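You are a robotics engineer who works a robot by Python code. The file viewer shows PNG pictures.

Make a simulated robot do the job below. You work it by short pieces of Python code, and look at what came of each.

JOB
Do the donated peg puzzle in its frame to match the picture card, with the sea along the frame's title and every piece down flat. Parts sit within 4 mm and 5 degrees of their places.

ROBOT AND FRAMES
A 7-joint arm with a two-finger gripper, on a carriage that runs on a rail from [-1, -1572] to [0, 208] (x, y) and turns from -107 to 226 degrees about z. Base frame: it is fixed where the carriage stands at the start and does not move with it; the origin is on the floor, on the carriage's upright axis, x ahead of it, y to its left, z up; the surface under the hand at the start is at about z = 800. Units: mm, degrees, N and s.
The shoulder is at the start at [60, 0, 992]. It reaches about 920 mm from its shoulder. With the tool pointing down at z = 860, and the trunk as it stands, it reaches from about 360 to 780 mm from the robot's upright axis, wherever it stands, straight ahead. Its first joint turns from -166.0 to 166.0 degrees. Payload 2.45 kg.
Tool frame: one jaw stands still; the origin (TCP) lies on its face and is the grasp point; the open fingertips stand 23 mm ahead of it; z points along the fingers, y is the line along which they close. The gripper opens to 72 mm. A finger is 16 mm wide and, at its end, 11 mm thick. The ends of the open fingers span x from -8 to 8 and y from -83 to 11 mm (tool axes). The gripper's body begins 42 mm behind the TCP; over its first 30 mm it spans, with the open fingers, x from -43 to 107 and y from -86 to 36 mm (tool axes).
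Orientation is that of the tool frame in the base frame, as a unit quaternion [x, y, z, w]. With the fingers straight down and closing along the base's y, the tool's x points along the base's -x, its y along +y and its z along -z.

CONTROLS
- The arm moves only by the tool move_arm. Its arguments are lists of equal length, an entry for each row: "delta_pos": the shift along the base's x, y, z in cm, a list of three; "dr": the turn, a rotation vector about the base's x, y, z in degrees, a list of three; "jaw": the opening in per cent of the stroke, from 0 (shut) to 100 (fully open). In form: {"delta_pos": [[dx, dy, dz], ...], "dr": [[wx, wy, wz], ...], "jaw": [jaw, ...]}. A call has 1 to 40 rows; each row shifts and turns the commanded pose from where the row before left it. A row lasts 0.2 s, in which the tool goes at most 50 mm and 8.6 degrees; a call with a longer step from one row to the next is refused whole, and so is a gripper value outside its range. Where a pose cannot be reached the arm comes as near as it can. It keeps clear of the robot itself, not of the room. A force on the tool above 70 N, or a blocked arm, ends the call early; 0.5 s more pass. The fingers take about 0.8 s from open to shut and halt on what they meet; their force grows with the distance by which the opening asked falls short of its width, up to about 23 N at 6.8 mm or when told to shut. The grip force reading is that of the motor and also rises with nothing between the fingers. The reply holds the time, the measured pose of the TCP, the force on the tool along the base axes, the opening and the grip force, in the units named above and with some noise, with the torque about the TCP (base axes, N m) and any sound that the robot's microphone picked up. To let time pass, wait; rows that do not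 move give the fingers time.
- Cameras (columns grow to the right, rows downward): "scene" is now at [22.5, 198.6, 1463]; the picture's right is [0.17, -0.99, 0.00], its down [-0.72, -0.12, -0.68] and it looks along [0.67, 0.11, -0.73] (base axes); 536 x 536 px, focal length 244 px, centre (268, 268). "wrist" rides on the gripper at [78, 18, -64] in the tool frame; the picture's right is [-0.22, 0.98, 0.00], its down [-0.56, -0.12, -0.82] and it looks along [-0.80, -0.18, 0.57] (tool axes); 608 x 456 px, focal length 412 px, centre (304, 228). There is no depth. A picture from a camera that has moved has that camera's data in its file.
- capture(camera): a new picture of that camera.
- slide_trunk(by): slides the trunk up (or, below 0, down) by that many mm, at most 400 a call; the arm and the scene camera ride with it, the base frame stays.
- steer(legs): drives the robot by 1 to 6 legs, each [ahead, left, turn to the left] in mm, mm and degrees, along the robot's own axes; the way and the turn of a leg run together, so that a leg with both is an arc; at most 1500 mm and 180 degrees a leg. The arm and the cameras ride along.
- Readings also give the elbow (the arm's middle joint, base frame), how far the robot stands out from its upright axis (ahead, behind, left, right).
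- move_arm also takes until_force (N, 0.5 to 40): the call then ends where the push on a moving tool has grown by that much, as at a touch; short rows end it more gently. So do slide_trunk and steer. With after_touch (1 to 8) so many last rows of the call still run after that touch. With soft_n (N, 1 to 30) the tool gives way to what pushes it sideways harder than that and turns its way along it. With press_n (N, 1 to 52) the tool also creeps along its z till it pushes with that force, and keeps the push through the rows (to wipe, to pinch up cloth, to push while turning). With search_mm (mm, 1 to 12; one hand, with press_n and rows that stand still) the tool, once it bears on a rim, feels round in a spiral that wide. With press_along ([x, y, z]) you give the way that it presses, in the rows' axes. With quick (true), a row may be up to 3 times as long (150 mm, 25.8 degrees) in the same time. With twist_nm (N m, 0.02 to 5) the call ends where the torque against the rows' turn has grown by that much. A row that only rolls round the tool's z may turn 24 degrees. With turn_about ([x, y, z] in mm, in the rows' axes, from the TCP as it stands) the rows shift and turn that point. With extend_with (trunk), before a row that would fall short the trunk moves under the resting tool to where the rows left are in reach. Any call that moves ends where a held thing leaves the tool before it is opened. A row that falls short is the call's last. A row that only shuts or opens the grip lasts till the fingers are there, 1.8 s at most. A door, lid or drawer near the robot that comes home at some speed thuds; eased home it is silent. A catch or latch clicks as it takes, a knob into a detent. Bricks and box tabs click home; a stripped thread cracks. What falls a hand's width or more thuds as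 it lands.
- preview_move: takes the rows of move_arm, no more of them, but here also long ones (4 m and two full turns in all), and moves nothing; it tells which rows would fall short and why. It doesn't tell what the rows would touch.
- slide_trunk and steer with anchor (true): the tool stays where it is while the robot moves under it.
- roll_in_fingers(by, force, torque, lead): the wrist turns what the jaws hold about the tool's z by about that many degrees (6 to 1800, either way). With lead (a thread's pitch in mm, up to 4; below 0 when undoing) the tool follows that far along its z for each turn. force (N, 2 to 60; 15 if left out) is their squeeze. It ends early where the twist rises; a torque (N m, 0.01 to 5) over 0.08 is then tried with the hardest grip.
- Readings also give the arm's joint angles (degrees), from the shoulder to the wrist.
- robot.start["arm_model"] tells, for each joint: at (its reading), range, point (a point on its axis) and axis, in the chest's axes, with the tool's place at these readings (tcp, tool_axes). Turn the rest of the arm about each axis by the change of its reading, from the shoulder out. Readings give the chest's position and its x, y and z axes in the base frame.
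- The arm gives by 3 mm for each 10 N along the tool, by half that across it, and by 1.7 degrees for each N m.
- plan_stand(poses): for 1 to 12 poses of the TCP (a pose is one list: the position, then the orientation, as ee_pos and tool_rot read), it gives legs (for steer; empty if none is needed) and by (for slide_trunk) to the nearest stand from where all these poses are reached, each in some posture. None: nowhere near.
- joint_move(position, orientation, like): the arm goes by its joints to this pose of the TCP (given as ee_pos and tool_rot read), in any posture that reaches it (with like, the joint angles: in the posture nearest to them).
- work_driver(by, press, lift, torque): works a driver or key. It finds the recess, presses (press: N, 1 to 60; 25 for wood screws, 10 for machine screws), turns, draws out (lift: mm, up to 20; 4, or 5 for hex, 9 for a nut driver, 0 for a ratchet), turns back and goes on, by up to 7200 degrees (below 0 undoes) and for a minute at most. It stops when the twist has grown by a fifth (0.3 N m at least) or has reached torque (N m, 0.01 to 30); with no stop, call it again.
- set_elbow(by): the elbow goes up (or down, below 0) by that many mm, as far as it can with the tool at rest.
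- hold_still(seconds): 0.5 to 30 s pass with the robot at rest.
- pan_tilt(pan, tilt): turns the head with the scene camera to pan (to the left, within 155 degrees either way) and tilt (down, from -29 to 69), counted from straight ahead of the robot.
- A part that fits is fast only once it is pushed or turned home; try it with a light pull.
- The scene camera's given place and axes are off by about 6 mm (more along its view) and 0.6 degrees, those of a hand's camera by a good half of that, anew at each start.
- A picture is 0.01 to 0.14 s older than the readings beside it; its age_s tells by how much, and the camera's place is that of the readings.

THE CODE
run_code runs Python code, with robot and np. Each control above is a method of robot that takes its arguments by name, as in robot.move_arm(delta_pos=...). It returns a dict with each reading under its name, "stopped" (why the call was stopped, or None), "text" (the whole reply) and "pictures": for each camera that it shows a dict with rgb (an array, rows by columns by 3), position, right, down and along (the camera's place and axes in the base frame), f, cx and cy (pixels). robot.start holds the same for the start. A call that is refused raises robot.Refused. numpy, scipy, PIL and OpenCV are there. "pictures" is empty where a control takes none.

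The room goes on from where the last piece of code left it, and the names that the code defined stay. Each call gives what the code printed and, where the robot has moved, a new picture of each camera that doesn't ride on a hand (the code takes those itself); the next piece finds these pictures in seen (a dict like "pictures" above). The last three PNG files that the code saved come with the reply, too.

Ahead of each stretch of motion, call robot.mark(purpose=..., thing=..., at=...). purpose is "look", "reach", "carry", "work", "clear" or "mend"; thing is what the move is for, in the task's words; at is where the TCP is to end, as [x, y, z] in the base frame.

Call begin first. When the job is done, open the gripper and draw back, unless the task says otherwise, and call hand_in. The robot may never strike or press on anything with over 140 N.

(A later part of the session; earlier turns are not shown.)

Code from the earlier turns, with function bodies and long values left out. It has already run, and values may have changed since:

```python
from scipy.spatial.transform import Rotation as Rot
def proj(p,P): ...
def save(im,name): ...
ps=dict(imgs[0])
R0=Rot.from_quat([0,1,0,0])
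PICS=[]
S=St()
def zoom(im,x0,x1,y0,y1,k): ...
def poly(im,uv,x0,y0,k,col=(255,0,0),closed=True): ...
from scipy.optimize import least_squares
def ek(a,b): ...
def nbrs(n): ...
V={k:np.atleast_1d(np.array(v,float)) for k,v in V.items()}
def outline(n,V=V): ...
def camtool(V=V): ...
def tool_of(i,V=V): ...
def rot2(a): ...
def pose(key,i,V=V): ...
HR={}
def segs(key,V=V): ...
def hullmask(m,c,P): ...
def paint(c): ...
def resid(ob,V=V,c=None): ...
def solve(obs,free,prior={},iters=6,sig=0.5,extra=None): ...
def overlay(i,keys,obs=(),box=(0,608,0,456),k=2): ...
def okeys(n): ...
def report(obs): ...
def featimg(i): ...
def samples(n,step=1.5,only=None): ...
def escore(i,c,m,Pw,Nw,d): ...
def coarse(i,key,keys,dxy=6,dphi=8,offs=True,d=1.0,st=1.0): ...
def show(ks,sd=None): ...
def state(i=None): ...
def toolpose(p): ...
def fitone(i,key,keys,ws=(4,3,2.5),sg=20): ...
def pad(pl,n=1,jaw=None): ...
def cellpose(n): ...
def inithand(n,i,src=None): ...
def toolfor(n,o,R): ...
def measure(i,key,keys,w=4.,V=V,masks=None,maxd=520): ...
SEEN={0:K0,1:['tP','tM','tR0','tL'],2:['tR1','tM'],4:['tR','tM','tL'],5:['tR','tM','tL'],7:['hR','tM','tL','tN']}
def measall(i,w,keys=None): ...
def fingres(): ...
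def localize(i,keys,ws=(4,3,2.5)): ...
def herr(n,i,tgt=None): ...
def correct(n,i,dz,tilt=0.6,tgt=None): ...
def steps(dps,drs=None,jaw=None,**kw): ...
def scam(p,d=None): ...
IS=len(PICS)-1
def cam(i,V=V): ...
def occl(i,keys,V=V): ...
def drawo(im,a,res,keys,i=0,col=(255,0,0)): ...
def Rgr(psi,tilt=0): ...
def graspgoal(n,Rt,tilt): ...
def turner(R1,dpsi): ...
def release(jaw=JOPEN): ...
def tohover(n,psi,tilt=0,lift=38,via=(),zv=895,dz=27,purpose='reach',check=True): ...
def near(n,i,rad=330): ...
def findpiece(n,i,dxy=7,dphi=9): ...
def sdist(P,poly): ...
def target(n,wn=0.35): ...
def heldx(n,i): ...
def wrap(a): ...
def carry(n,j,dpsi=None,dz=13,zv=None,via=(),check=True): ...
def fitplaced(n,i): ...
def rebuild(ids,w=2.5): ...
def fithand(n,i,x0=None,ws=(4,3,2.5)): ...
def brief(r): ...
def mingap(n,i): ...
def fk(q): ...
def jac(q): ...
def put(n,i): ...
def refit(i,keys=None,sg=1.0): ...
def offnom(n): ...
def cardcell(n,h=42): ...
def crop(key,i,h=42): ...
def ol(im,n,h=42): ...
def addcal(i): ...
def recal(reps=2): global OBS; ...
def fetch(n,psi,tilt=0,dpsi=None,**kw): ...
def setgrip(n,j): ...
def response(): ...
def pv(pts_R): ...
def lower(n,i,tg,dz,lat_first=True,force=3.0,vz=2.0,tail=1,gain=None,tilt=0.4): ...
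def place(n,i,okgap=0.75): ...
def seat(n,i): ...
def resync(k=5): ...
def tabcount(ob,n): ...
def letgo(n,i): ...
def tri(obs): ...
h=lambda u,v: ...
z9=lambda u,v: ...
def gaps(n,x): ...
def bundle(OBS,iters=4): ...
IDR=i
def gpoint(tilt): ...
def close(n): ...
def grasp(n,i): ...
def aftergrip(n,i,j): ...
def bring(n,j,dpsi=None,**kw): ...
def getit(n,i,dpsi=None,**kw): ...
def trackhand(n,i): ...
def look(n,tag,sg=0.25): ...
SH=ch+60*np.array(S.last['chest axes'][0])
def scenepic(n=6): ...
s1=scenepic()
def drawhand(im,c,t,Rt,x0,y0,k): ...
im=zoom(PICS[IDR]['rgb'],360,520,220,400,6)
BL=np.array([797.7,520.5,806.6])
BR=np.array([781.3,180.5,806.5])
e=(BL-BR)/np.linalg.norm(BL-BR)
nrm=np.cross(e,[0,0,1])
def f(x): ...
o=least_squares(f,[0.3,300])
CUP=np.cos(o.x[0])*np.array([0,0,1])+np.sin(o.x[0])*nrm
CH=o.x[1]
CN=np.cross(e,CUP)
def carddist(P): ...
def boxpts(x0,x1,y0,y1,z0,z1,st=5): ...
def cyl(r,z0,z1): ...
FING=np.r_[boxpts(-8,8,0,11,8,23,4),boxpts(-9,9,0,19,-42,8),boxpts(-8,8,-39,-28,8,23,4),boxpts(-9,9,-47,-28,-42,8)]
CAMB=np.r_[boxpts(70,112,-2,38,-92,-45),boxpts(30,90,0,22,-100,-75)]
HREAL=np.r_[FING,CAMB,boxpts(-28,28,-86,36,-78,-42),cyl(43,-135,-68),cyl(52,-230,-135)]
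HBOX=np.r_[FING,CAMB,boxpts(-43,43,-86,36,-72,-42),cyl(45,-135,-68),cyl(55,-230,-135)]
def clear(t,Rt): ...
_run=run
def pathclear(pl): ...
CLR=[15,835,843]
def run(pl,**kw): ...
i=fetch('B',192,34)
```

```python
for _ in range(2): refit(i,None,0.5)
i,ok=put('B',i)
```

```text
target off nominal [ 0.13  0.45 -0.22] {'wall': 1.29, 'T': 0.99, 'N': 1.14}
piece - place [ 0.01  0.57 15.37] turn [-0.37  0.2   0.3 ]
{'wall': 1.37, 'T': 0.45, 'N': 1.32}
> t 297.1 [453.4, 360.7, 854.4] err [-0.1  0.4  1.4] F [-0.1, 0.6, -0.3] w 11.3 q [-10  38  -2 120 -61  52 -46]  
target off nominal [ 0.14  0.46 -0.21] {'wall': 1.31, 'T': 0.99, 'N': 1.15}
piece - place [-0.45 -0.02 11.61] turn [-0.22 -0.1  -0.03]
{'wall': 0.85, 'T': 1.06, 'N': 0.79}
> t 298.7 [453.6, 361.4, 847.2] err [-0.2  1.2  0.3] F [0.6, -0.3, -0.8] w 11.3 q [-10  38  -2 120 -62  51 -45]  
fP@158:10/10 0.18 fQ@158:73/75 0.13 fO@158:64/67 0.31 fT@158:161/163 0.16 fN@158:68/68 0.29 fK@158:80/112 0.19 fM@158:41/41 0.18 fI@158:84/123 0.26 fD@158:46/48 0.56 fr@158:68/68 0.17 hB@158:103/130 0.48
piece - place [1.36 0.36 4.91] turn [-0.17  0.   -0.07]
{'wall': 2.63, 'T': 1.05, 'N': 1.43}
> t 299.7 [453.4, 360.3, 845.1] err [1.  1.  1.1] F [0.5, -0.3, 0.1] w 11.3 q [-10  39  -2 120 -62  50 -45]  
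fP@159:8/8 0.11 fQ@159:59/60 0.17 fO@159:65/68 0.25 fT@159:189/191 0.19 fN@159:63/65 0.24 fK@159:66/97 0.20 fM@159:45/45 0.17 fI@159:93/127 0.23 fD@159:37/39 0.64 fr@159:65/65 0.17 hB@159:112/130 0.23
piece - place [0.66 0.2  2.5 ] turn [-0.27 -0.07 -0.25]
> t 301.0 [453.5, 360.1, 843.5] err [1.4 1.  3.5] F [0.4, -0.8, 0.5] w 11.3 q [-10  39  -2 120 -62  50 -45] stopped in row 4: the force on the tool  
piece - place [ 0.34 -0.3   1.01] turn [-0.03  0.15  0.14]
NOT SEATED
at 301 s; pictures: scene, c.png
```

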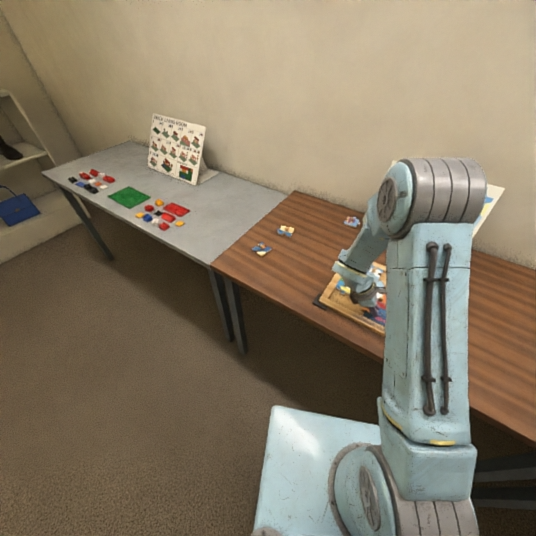

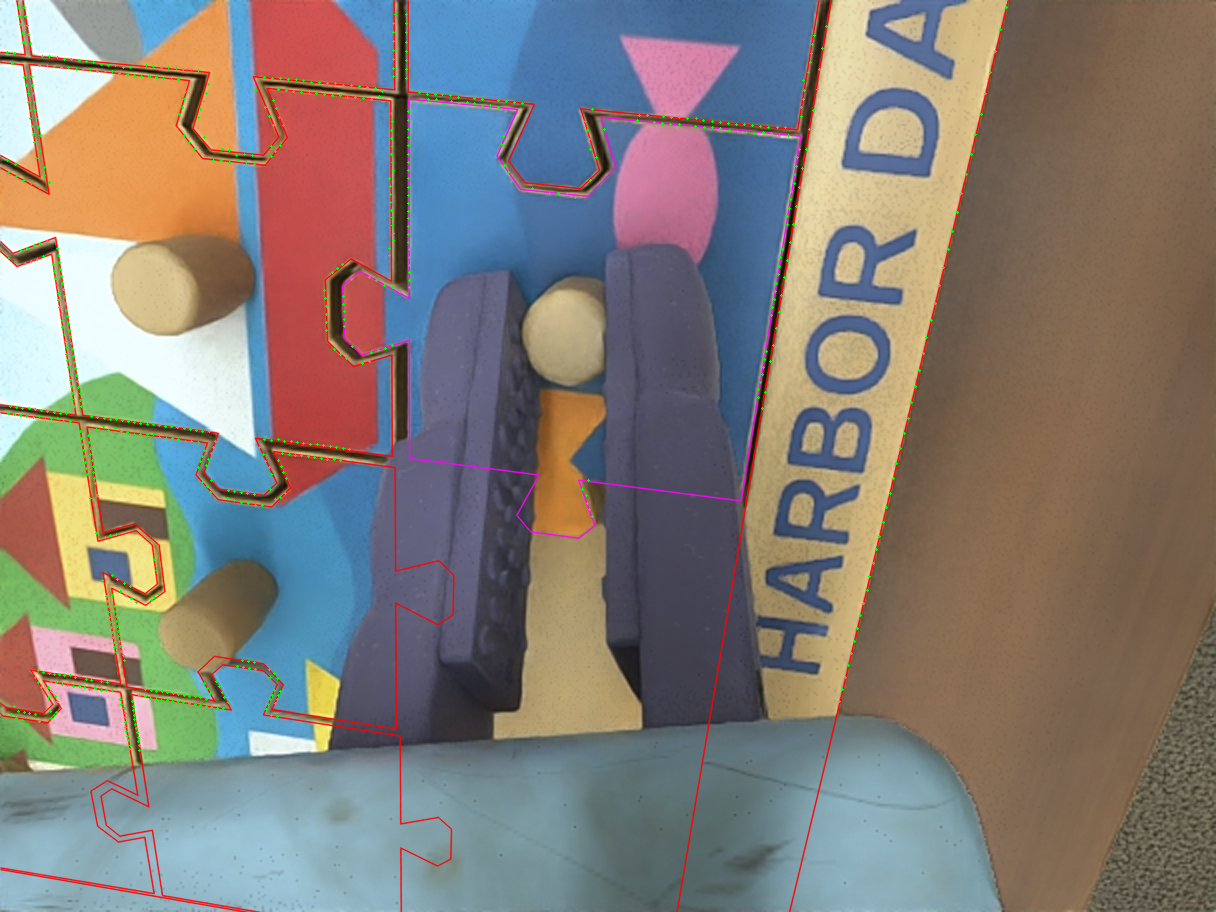

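```python
i=letgo('B',i); save(overlay(i,SEEN[i]+['fr'],PICS[i]['obs']),'c.png')
def height(n,i):
    """free 6-dof fit of a placed piece: height over the others and tilt"""
    k='h'+n+'chk'; t,Rt=tool_of(i); o,R=pose('f'+n,i); HR[k]=Rt.inv()*Rot.from_matrix(R); V[k]=np.r_[Rt.inv().apply(o-t),0,0,0]
    ob=measure(i,'f'+n,SEEN[i],2.5); ob=dict(ob,key=k); sd=solve([ob],{k:[3,3,3,3,3,3]}); o2,R2=pose(k,i)
    return 'dz %.2f tilt %s sd %s'%(o2[2]-o[2],Rot.from_matrix(R2).as_rotvec(degrees=True)[:2],sd[k][[2,3,4]])
for n in 'BTN': print(n,height(n,i))
```

```text
> t 301.6 [453.5, 360.1, 843.6] err [1.4 1.  0.1] F [-0.6, 0.1, -0.8] w 27.6 q [-10  39  -2 120 -62  50 -45]  
fB@161:131/132 0.49 fP@161:7/7 0.06 fQ@161:52/54 0.11 fO@161:65/68 0.36 fT@161:156/158 0.15 fN@161:74/74 0.53 fK@161:59/92 0.23 fI@161:56/89 0.22 fD@161:30/31 0.26 fr@161:65/65 0.28
B lies off nominal by [ 0.37 -0.49  0.39] shift at release (tool) [ 0.06 -0.58  0.04] {'wall': 1.45, 'T': 1.18, 'N': 0.74}
R[-0.  -0.1  0.6] P[-0.2  0.3 -0.1] Q[ 0.7 -0.3 -0.5] O[0.5 0.1 0.2] T[ 1.1 -0.1 -0.2] N[0.2 0.2 0. ] K[ 0.5 -0.3  0. ] H[ 0.5 -0.1  0.1] M[0.3 0.4 0.1] L[0.8 0.4 0.3] J[ 0.3 -0.3  0. ] F[ 0.9  0.  -0.3] I[ 0.8  0.4 -0. ] E[ 0.2 -0.6  0.2] S[0.4 0.7 0.2] D[0.6 0.3 0.4] B[ 0.3 -0.4  0.4]
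B dz 0.39 tilt [-0.43 -0.91] sd [0.19 0.36 0.86]
T dz -0.29 tilt [-0.06 -0.37] sd [0.26 0.25 0.29]
N dz 0.26 tilt [0.81 0.46] sd [0.92 2.22 1.4 ]
at 302 s; pictures: scene, c.png
```

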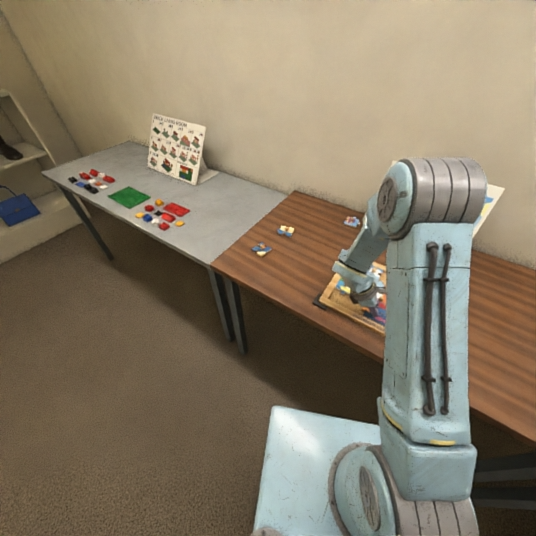

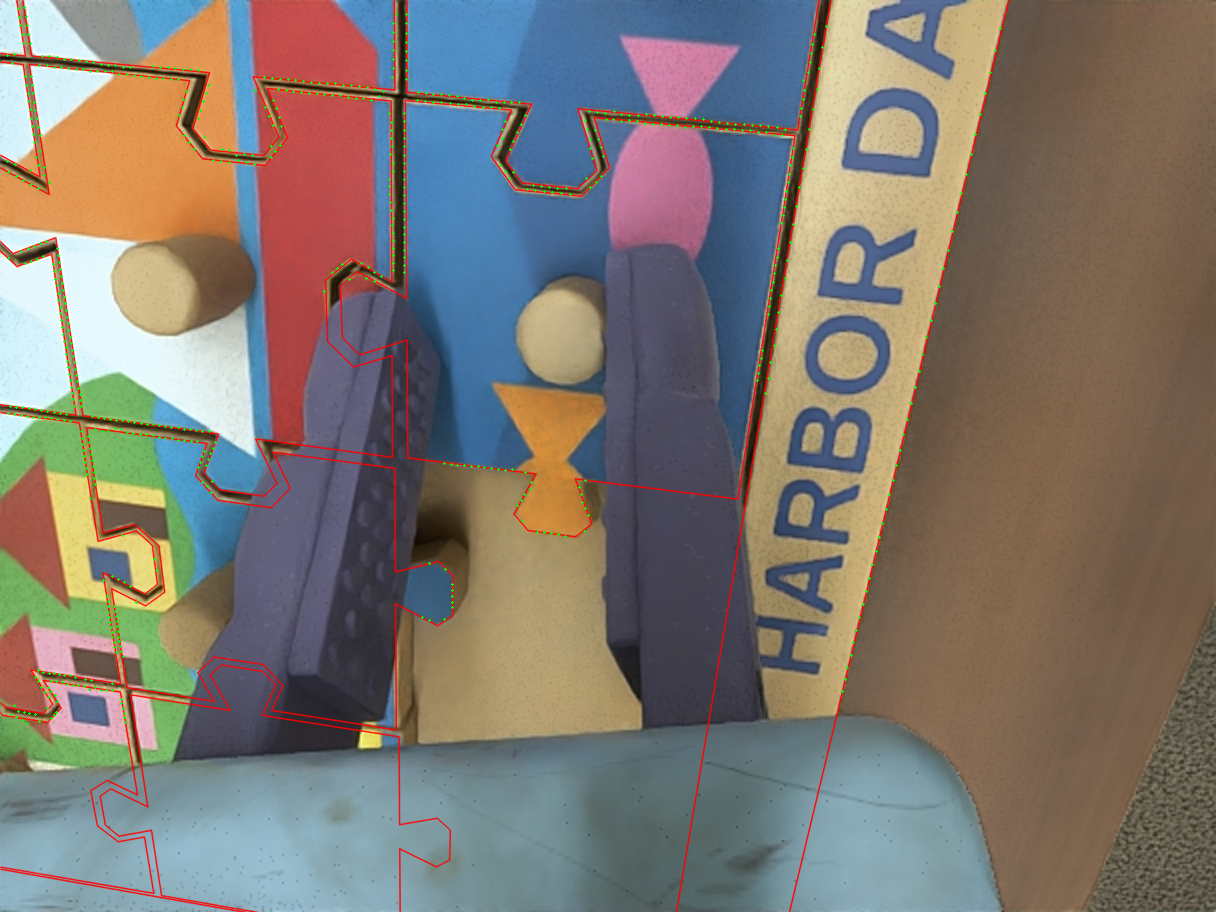

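```python
def hover(n,psi,tilt=0,**kw):
    i=tohover(n,psi,tilt,**kw); ob,ok=findpiece(n,i)
    im=overlay(i,SEEN[i]+['fr'],[ob]); im[-252:,:504]=np.hstack([ol(crop('t'+n,i),n),ol(cardcell(n),n)]); save(im,'a.png'); print(ok)
    return i,ok
i,ok=hover('C',213,40)
```

```text
clearance: card 227, body lowest 858, over frame 858
> t 306.2 [659.1, 771.1, 862.8] err [0.8 0.1 0. ] F [0.6, 1.2, -0.7] w 27.6 q [ -10   70   28   49  -68   38 -146]  
tC@162:113/113 0.18
tC [662.8  784.56 195.19] moved [-1.2   0.56  2.19] {'oCM': np.float64(-1.7), 'oCG': np.float64(3.4)}
True
at 306 s; pictures: scene, a.png
```

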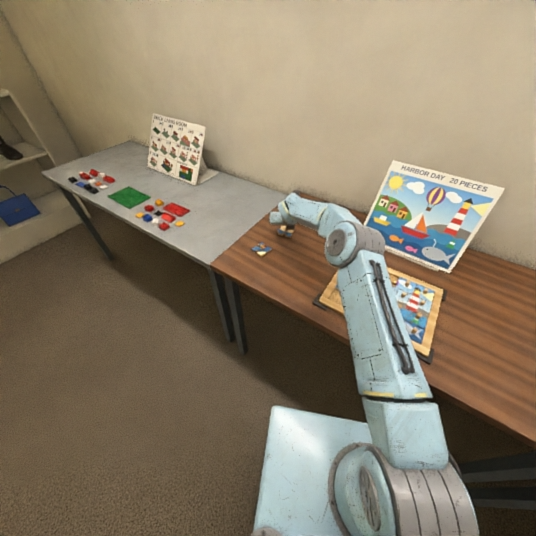

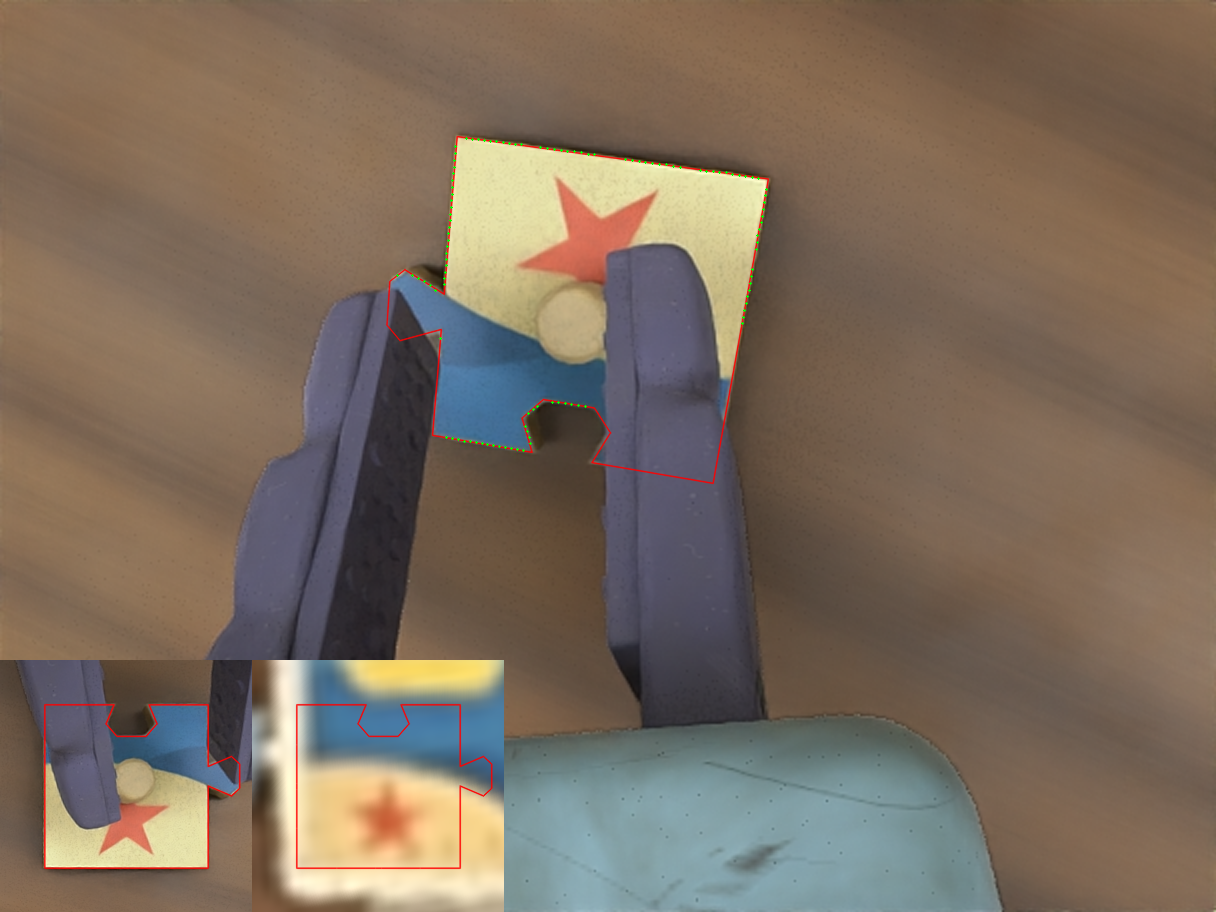

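```python
i=getit('C',i,dpsi=-195)
```

```text
clearance: card 257, body lowest 842, over frame 999
> t 307.3 [656.4, 771.9, 836.8] err [ 0.2  0.3 -0.4] F [-0.6, 0.3, 0.0] w 27.6 q [ -10   71   26   50  -68   35 -142]  
grip error (tool) [-0.32 -0.19  0.46]
tC@163:113/114 0.18
> t 308.3 [656.4, 772.0, 836.9] err [ 0.2  0.4 -0.3] F [-0.3, -0.1, 0.2] w 10.9 q [ -10   71   26   50  -68   35 -142]  
hC [-7.42 -5.25 27.49 -0.02 -0.01  0.2 ] 101/105 0.14
{'CM': (-1.7, 4, 0, True), 'CG': (3.4, 6, 12, False)}
target off nominal [ 0.23 -0.15  0.08] {'wall': 1.46, 'M': 1.23}
clearance: card 202, body lowest 842, over frame 860
> t 317.3 [471.5, 472.5, 855.3] err [-0.2 -0.2 -0.3] F [0.0, -0.1, -1.4] w 10.9 q [ -9  53  -9  84 -19 100 -29]  
piece - place [ 0.8   0.32 13.31] turn [ 0.18 -0.24  0.05]
at 317 s; pictures: scene, b.png
```

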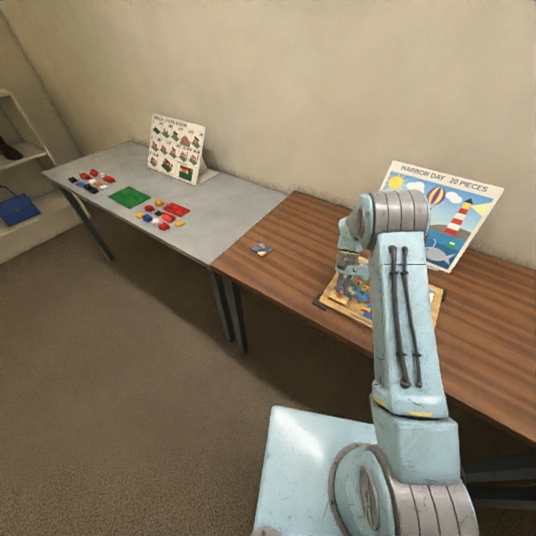

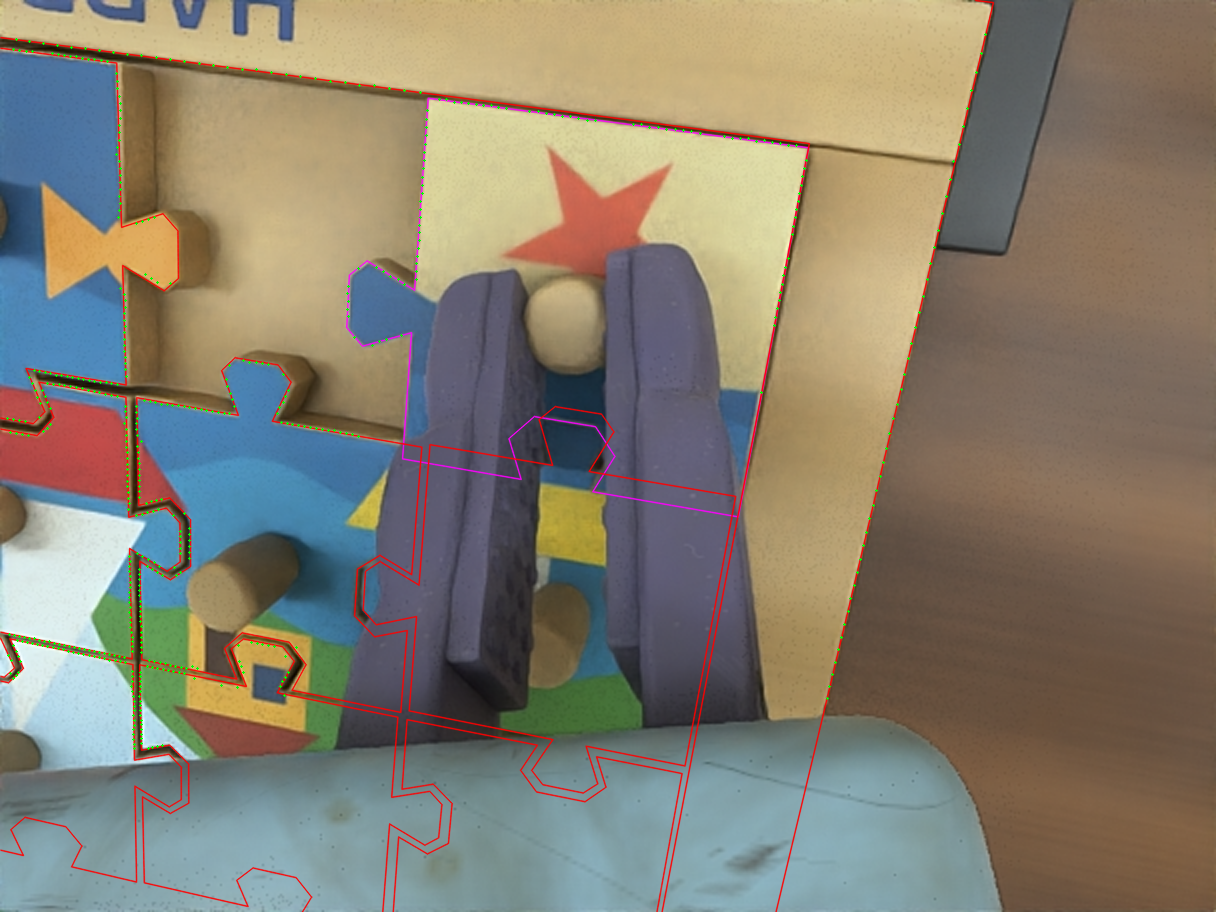

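```python
def seat(n,i,bias=(0,0)):
    tg=cellpose(n); b=S.R.apply([0.1,0.6,0]); b[2]=0; tb=(tg[0]+b+np.r_[bias,0],tg[1])
    r=lower(n,i,tb,2.0,force=4,vz=1.5,lat_first=False); i=look(n,'low',0.7); e,er=herr(n,i,tb)
    if e[2]>4: print('STUCK'); return i,False
    r=lower(n,i,tb,-1.6,force=2.5,vz=1.0); i=look(n,'down',0.7); e,er=herr(n,i,tb)
    if e[2]<1.3 and np.abs(e[:2]).max()>1.0:
        steps([np.r_[-0.6*e[:2],0],[0,0,0]],until_force=6); i=look(n,'down',0.7); e,er=herr(n,i,tb)
    ok=e[2]<1.3 and np.abs(er[:2]).max()<1.5 and np.abs(e[:2]).max()<1.6 and abs(er[2])<1.5
    return i,ok
i,ok=put('C',i)
```

```text
target off nominal [ 0.23 -0.15  0.08] {'wall': 1.46, 'M': 1.23}
piece - place [ 0.57  0.47 13.31] turn [ 0.18 -0.24 -0.03]
{'wall': 1.06, 'M': 0.97}
> t 318.2 [471.9, 472.8, 853.7] err [ 0.6  0.4 -0.1] F [0.7, 0.2, -0.4] w 10.9 q [ -9  54  -9  84 -19 100 -29]  
fQ@166:45/45 0.13 fT@166:103/103 0.18 fK@166:46/52 0.62 fI@166:109/131 0.23 fB@166:87/94 0.47 fr@166:73/73 0.12 hC@166:96/106 0.21
target off nominal [ 0.23 -0.15  0.08] {'wall': 1.46, 'M': 1.23}
piece - place [ 0.12  0.13 11.71] turn [ 0.09 -0.24 -0.08]
{'wall': 1.42, 'M': 1.22}
> t 319.8 [471.8, 472.7, 847.5] err [ 0.6  0.4 -0.1] F [0.5, 0.2, -0.5] w 10.9 q [ -9  54  -9  83 -19 100 -29]  
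fQ@167:31/31 0.13 fT@167:94/94 0.13 fK@167:43/51 0.32 fI@167:120/139 0.30 fB@167:80/83 0.53 fr@167:93/93 0.14 hC@167:96/106 0.20
piece - place [0.43 0.4  5.64] turn [-0.18  0.14 -0.01]
{'wall': 1.12, 'M': 1.12}
> t 321.0 [469.5, 473.3, 844.2] err [-1.   0.6  0.2] F [1.2, -0.7, 0.0] w 10.9 q [ -9  55  -8  84 -18 100 -29]  
piece - place [-0.15  0.3   1.59] turn [-0.12  0.07  0.06]
> t 322.2 [470.8, 473.2, 843.6] err [0.3 0.6 2.8] F [-0.3, -0.1, -0.1] w 10.9 q [ -9  55  -8  84 -18 100 -29] stopped in row 4: the force on the tool  
piece - place [-0.1   0.2   0.81] turn [-0.08  0.09  0.08]
> t 322.9 [470.7, 473.2, 843.6] err [0.2 0.6 0. ] F [-0.5, 0.5, -0.4] w 27.7 q [ -9  55  -8  84 -18 100 -29]  
fC@170:111/112 0.33 fQ@170:22/22 0.07 fT@170:80/80 0.23 fK@170:15/15 0.16 fM@170:30/30 0.50 fI@170:91/93 0.26 fB@170:61/72 0.34 fr@170:102/103 0.20
C lies off nominal by [-0.12 -0.15  0.27] shift at release (tool) [ 0.04 -0.93  0.03] {'wall': 1.01, 'M': 0.85}
R[-0.  -0.1  0.6] P[-0.2  0.3 -0.1] Q[ 0.5 -0.3 -0.5] O[0.5 0.1 0.2] T[ 0.9  0.1 -0.2] N[0.2 0.2 0. ] K[ 0.7 -0.2 -1. ] H[ 0.5 -0.1  0.1] M[ 0.4  0.5 -0.1] L[0.8 0.4 0.3] J[ 0.3 -0.3  0. ] F[ 0.9  0.  -0.3] I[ 0.8  0.7 -0.4] E[ 0.2 -0.6  0.2] S[0.4 0.7 0.2] D[0.6 0.3 0.4] B[0.5 0.  0.2] C[-0.1 -0.1  0.2]
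at 323 s; pictures: scene, c.png
```

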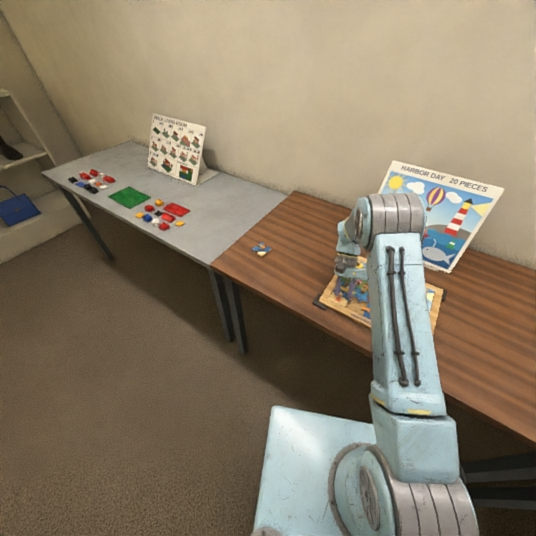

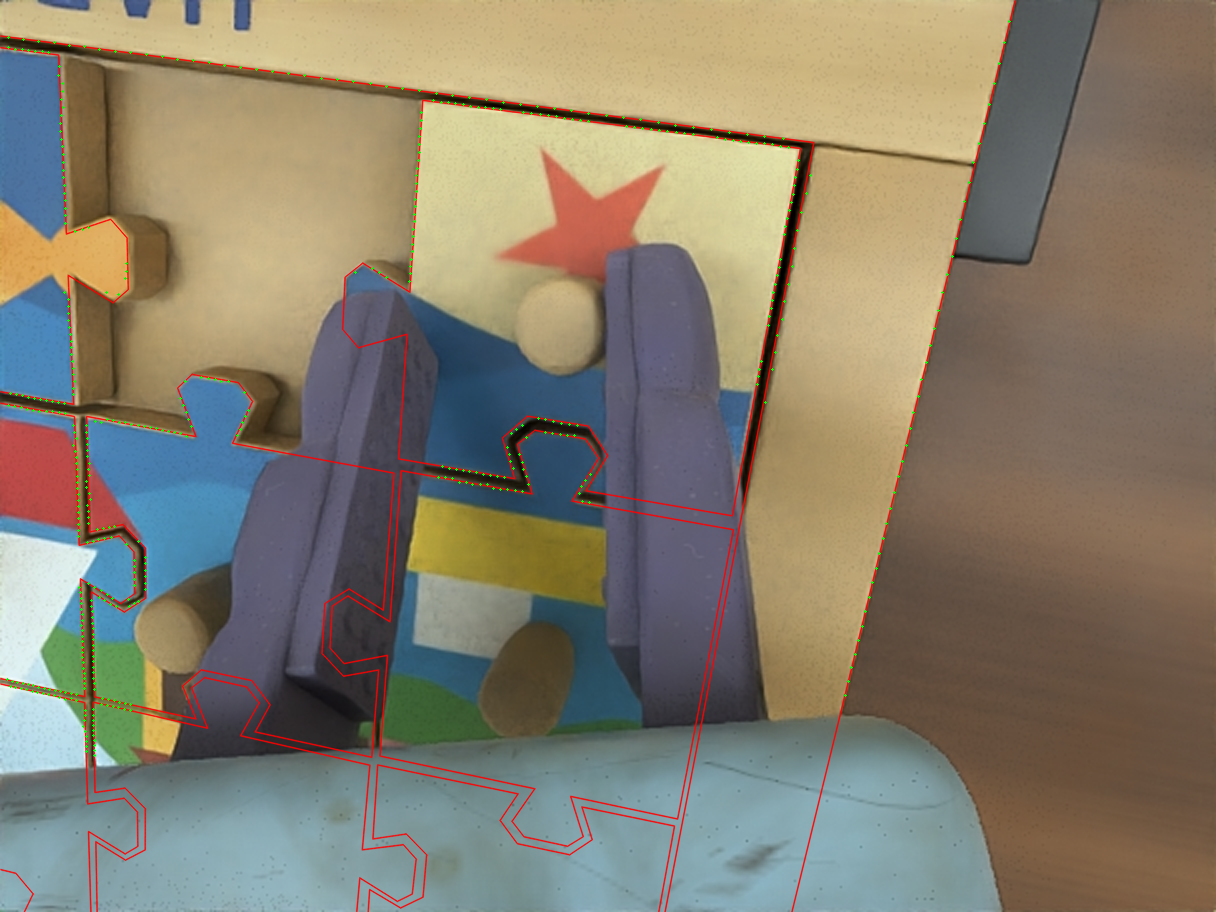

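```python
V['tG'][:]=(514,807,78)
i=fetch('G',212,17)
```

```text
clearance: card 210, body lowest 849, over frame 849
> t 330.8 [515.4, 797.0, 863.5] err [ 1.5 -0.7 -1.3] F [0.5, -1.3, 1.1] w 27.7 q [ -17   64   30   55  -58   62 -155]  
tG@171:140/161 0.34
tG [514.04 806.1   79.43] moved [ 0.04 -0.9   1.43] {'oGI': np.float64(-4.1), 'oCG': np.float64(3.6), 'oBG': np.float64(2.4)}
clearance: card 364, body lowest 867, over frame 999
> t 331.8 [512.9, 798.1, 838.3] err [ 0.5  0.5 -1.4] F [0.4, -0.4, 1.1] w 27.7 q [ -17   66   29   56  -58   59 -153]  
grip error (tool) [-0.43  0.84  1.12]
tG@172:118/142 0.56
> t 332.6 [514.0, 798.0, 838.4] err [ 1.6  0.4 -1.3] F [1.2, -0.2, -0.6] w 11.5 q [ -17   66   29   56  -58   59 -154]  
hG [-4.43 -5.91 28.5  -0.16 -0.   -0.57] 124/138 0.33
{'GI': (-4.1, 12, 14, True), 'CG': (3.6, 10, 0, True), 'BG': (2.4, 8, 9, True)}
target off nominal [0.37 0.1  0.39] {'wall': 1.45, 'I': 0.9, 'C': 1.24, 'B': 1.47}
clearance: card 277, body lowest 872, over frame 886
> t 336.5 [454.8, 408.9, 857.9] err [ 0.   1.4 -0.5] F [0.1, -0.1, -0.6] w 11.5 q [ -2  34   6 122 -54  33 -70]  
piece - place [ 0.87  0.53 12.89] turn [-0.15  0.01  0.2 ]
at 337 s; pictures: scene, a.png, b.png
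```

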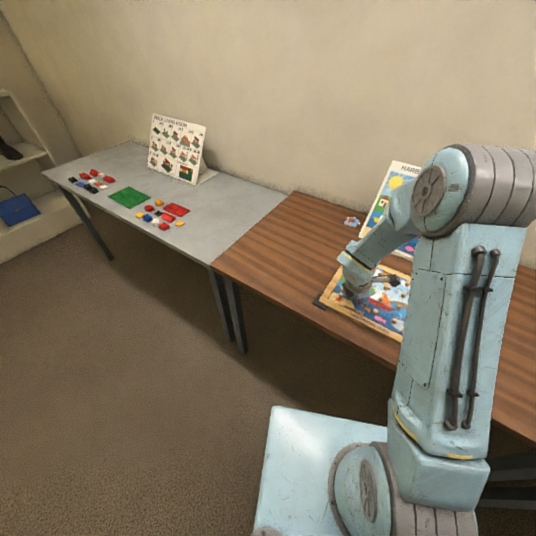

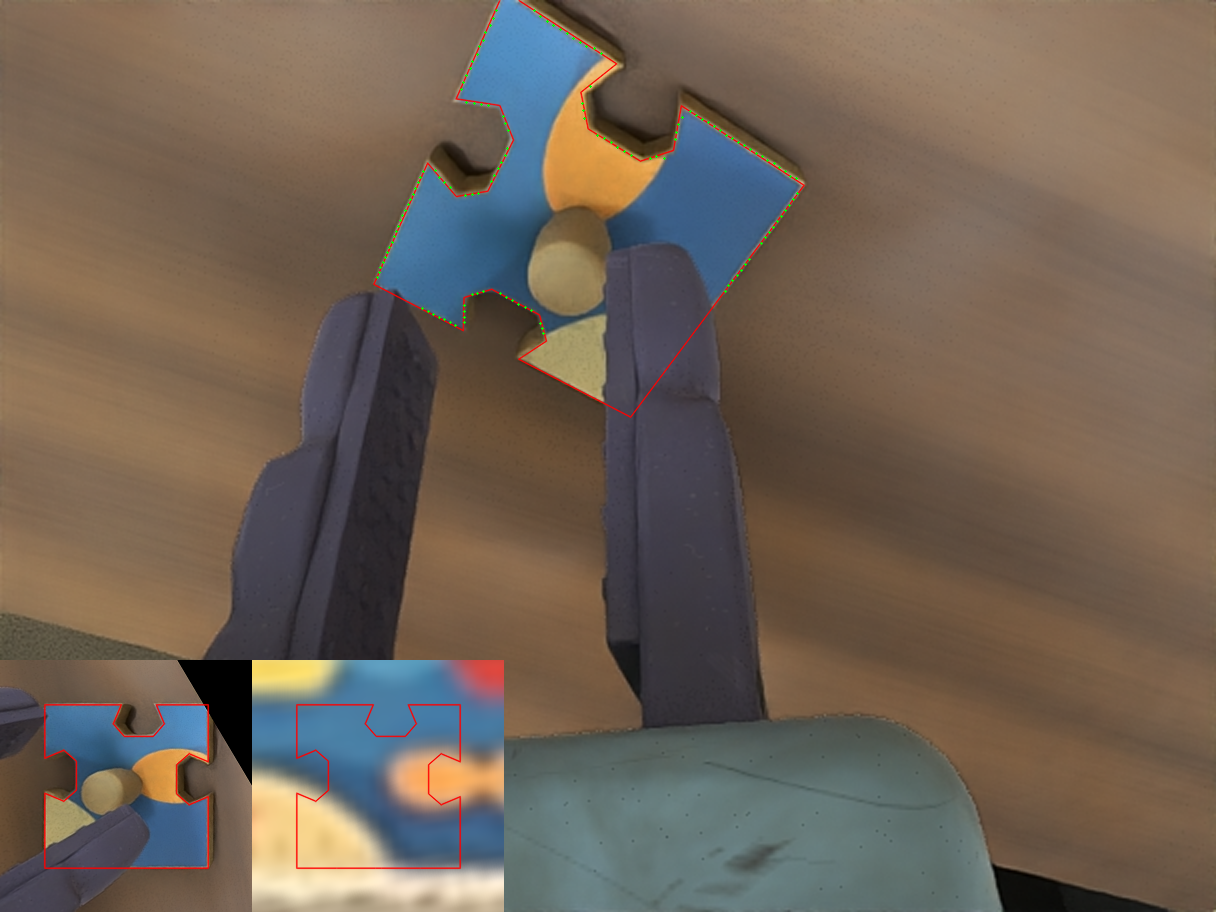

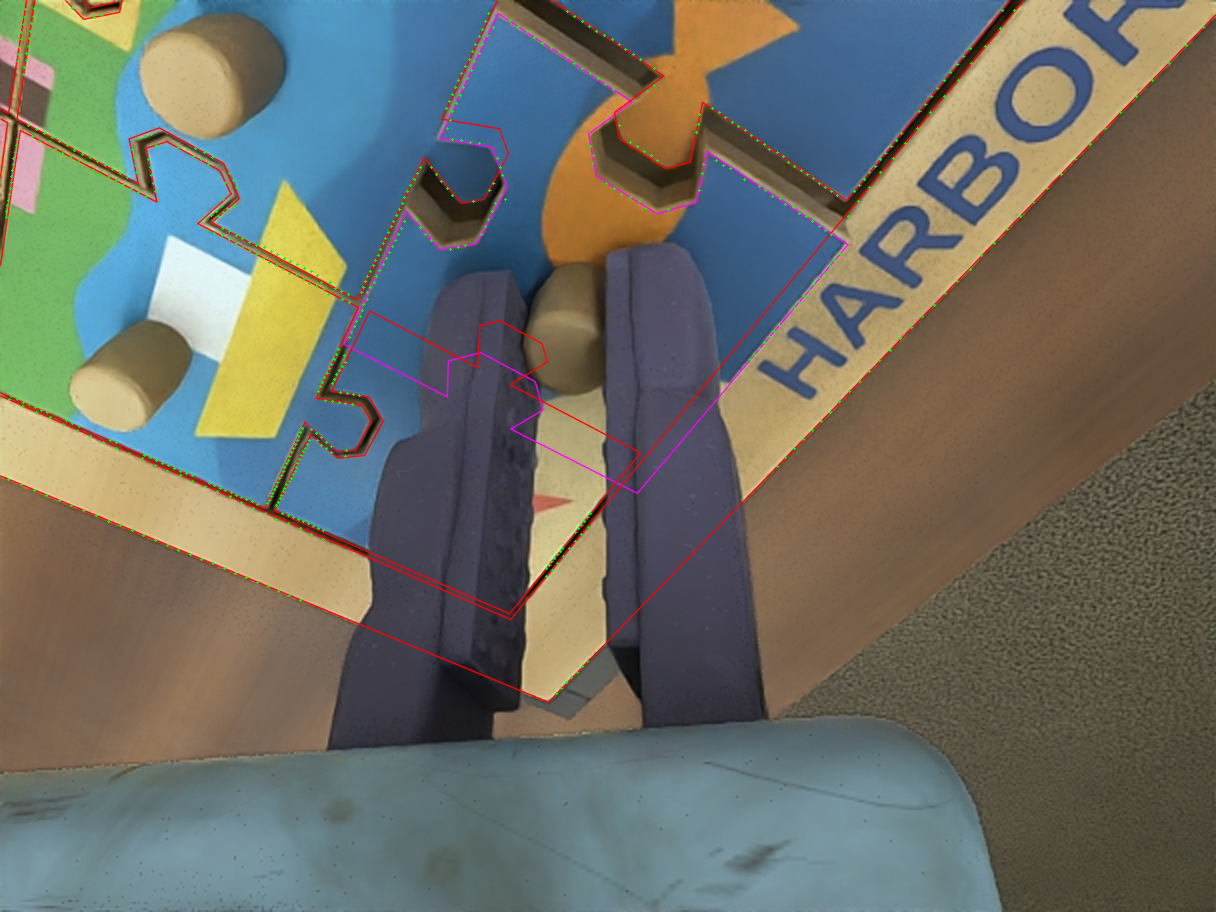

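```python
def resim(i,obs,box,k=4,keys=()):
    im=overlay(i,list(keys),box=box,k=k)
    for ob in obs:
        for u,nv,x in zip(ob['uv'],ob['nv'],resid(ob)): poly(im,[u,u-nv*x*10],box[0],box[2],k,(255,0,0) if x>0 else (0,255,0),False)
    return im
ob=measure(173,'hG',['hG'],2.5); save(resim(173,[ob],(150,450,0,260),5),'a.png')
save(resim(i,[measure(i,'hG',['hG'],2.5)],(150,450,0,260),5),'b.png')
```

```text
at 337 s; pictures: a.png, b.png
```

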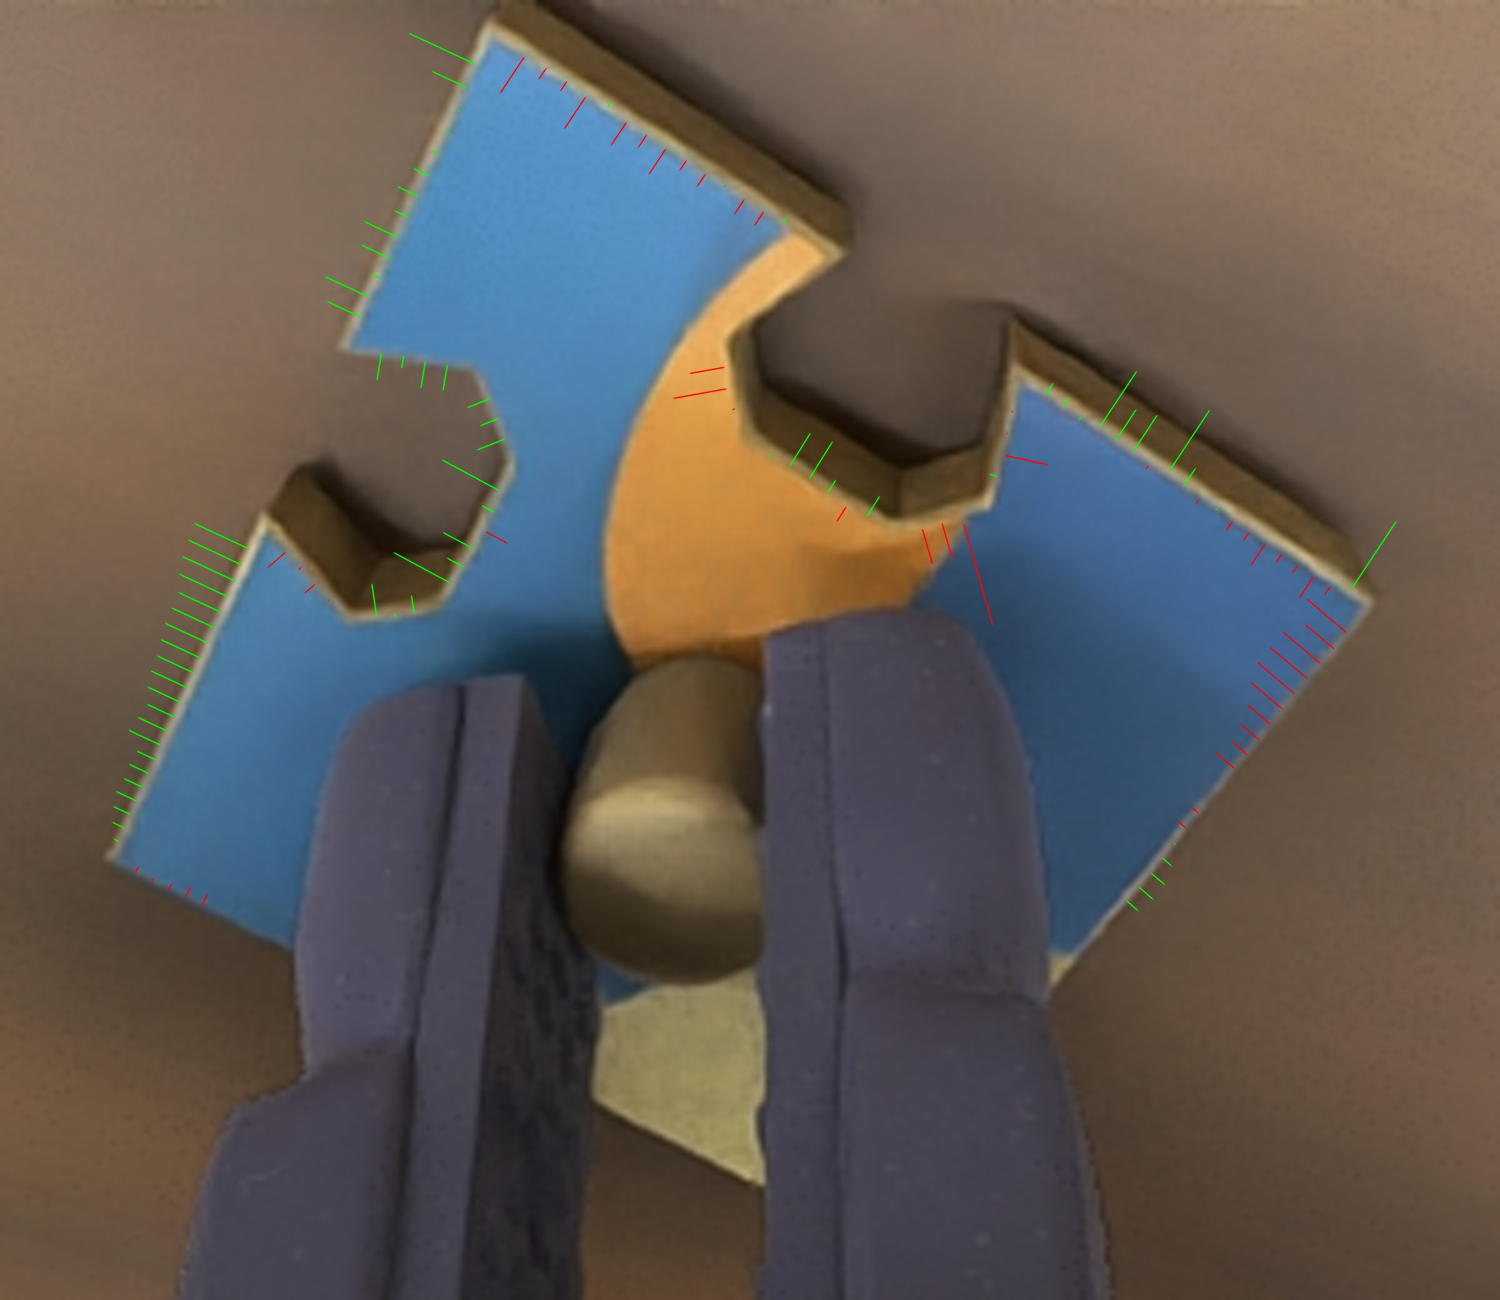

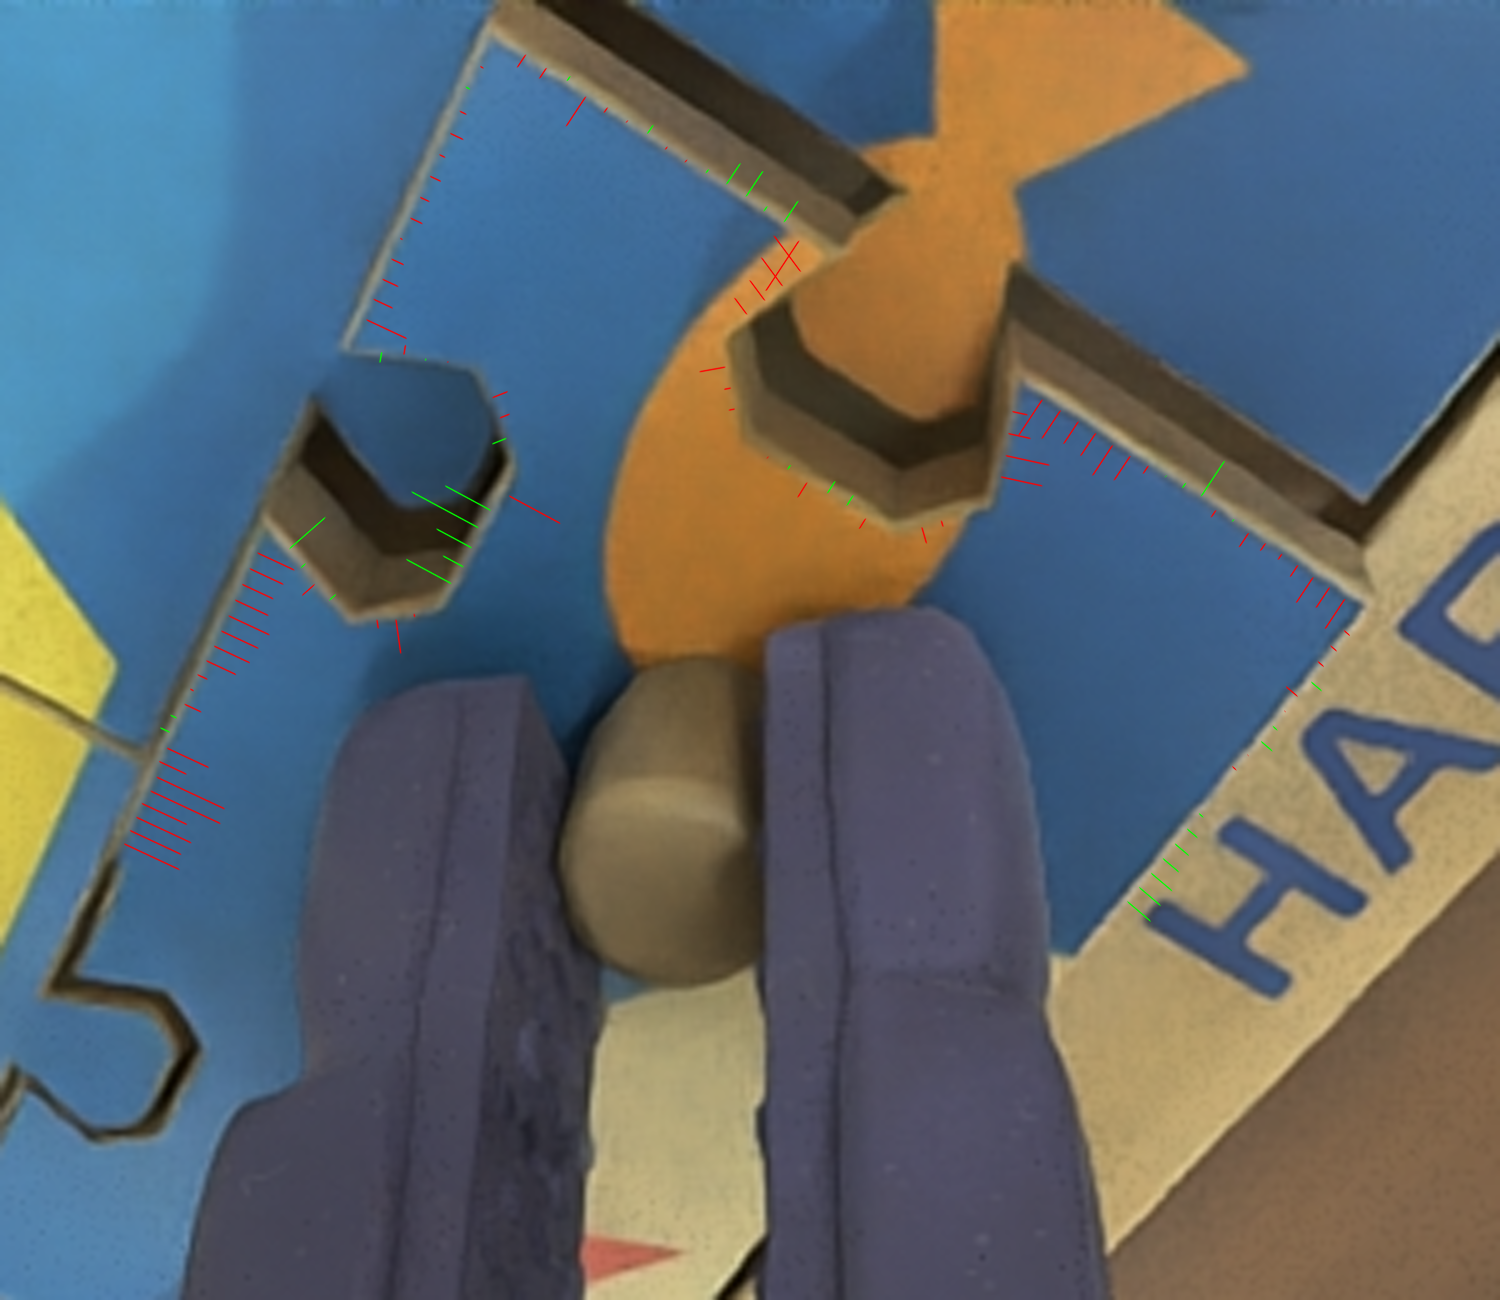

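```python
i,ok=put('G',i)
```

```text
target off nominal [ 0.36 -0.14  0.27] {'wall': 1.5, 'I': 0.99, 'C': 1.27, 'B': 1.35}
piece - place [ 0.5   0.67 12.89] turn [-0.15  0.01 -0.07]
{'wall': 2.04, 'I': 1.51, 'C': 0.5, 'B': 0.79}
> t 337.4 [454.6, 408.4, 857.4] err [0.2 1.5 0.4] F [0.6, 0.4, -0.4] w 11.5 q [ -2  34   6 122 -54  33 -70]  
target off nominal [ 0.35 -0.31  0.22] {'wall': 1.52, 'I': 1.08, 'C': 1.28, 'B': 1.43}
piece - place [ 0.52  0.71 12.03] turn [-0.09  0.01 -0.04]
{'wall': 2.05, 'I': 1.36, 'C': 0.55, 'B': 0.85}
> t 338.3 [454.8, 405.5, 853.2] err [ 0.8 -0.9 -2.6] F [-1.0, -0.5, -0.3] w 11.5 q [ -2  34   6 122 -54  33 -69]  
target off nominal [ 0.34 -0.43  0.23] {'wall': 1.5, 'I': 1.09, 'C': 1.24, 'B': 1.42}
piece - place [ 0.34 -0.53  9.69] turn [-0.08  0.03 -0.05]
{'wall': 1.87, 'I': 0.72, 'C': 1.39, 'B': 0.82}
> t 339.2 [454.5, 407.0, 856.1] err [0.7 0.4 0.2] F [-0.2, -0.3, -0.1] w 11.5 q [ -2  34   6 122 -54  33 -69]  
target off nominal [ 0.38 -0.48  0.3 ] {'wall': 1.5, 'I': 1.01, 'C': 1.2, 'B': 1.37}
piece - place [-0.03  0.12 10.85] turn [-0.07  0.02 -0.19]
{'wall': 1.57, 'I': 1.04, 'C': 0.99, 'B': 1.53}
> t 340.6 [454.3, 406.0, 850.4] err [ 0.5 -0.5 -0.2] F [-0.8, -0.1, -0.4] w 11.5 q [ -3  34   5 122 -55  32 -68]  
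piece - place [-0.51 -0.17  5.71] turn [-0.08 -0.01 -0.06]
{'wall': 1.02, 'I': 1.24, 'C': 1.38, 'B': 1.39}
> t 342.1 [454.0, 406.7, 845.8] err [ 0.7  0.1 -1.1] F [0.4, -0.7, -0.4] w 11.5 q [ -3  35   5 123 -55  31 -67]  
piece - place [ 0.5  -0.97  1.54] turn [-0.15 -0.03  0.3 ]
> t 343.6 [454.1, 406.7, 845.6] err [ 1.  -0.3  1.9] F [0.3, -0.2, 1.0] w 11.5 q [ -3  35   5 123 -55  31 -67] stopped in row 5: the force on the tool  
piece - place [-0.05 -0.36  0.55] turn [-0.11 -0.02  0.32]
> t 344.2 [454.1, 406.7, 845.6] err [ 1.  -0.3  0. ] F [-0.5, 0.5, -0.3] w 27.5 q [ -4  35   5 122 -55  31 -67]  
fG@181:139/141 0.34 fM@181:60/60 0.22 fI@181:90/96 0.48 fB@181:75/76 0.25 fC@181:73/74 0.39 fr@181:113/113 0.17
G lies off nominal by [-0.04 -0.25 -0.06] shift at release (tool) [-0.17 -0.69 -0.05] {'wall': 1.19, 'I': 0.5, 'C': 1.15, 'B': 1.27}
R[-0.  -0.1  0.6] P[-0.2  0.3 -0.1] Q[ 0.5 -0.3 -0.5] O[0.5 0.1 0.2] T[ 0.9  0.1 -0.2] N[0.2 0.2 0. ] K[ 0.5 -0.3 -0.9] H[ 0.5 -0.1  0.1] M[ 0.5 -0.1  0.3] L[0.8 0.4 0.3] J[ 0.3 -0.3  0. ] F[ 0.9  0.  -0.3] I[ 0.7 -0.6  0.8] E[ 0.2 -0.6  0.2] S[0.4 0.7 0.2] D[0.6 0.3 0.4] B[ 0.3 -1.1  0.6] C[-0.3 -0.8  0.1] G[ 0.  -0.2 -0. ]
at 344 s; pictures: scene, c.png
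```

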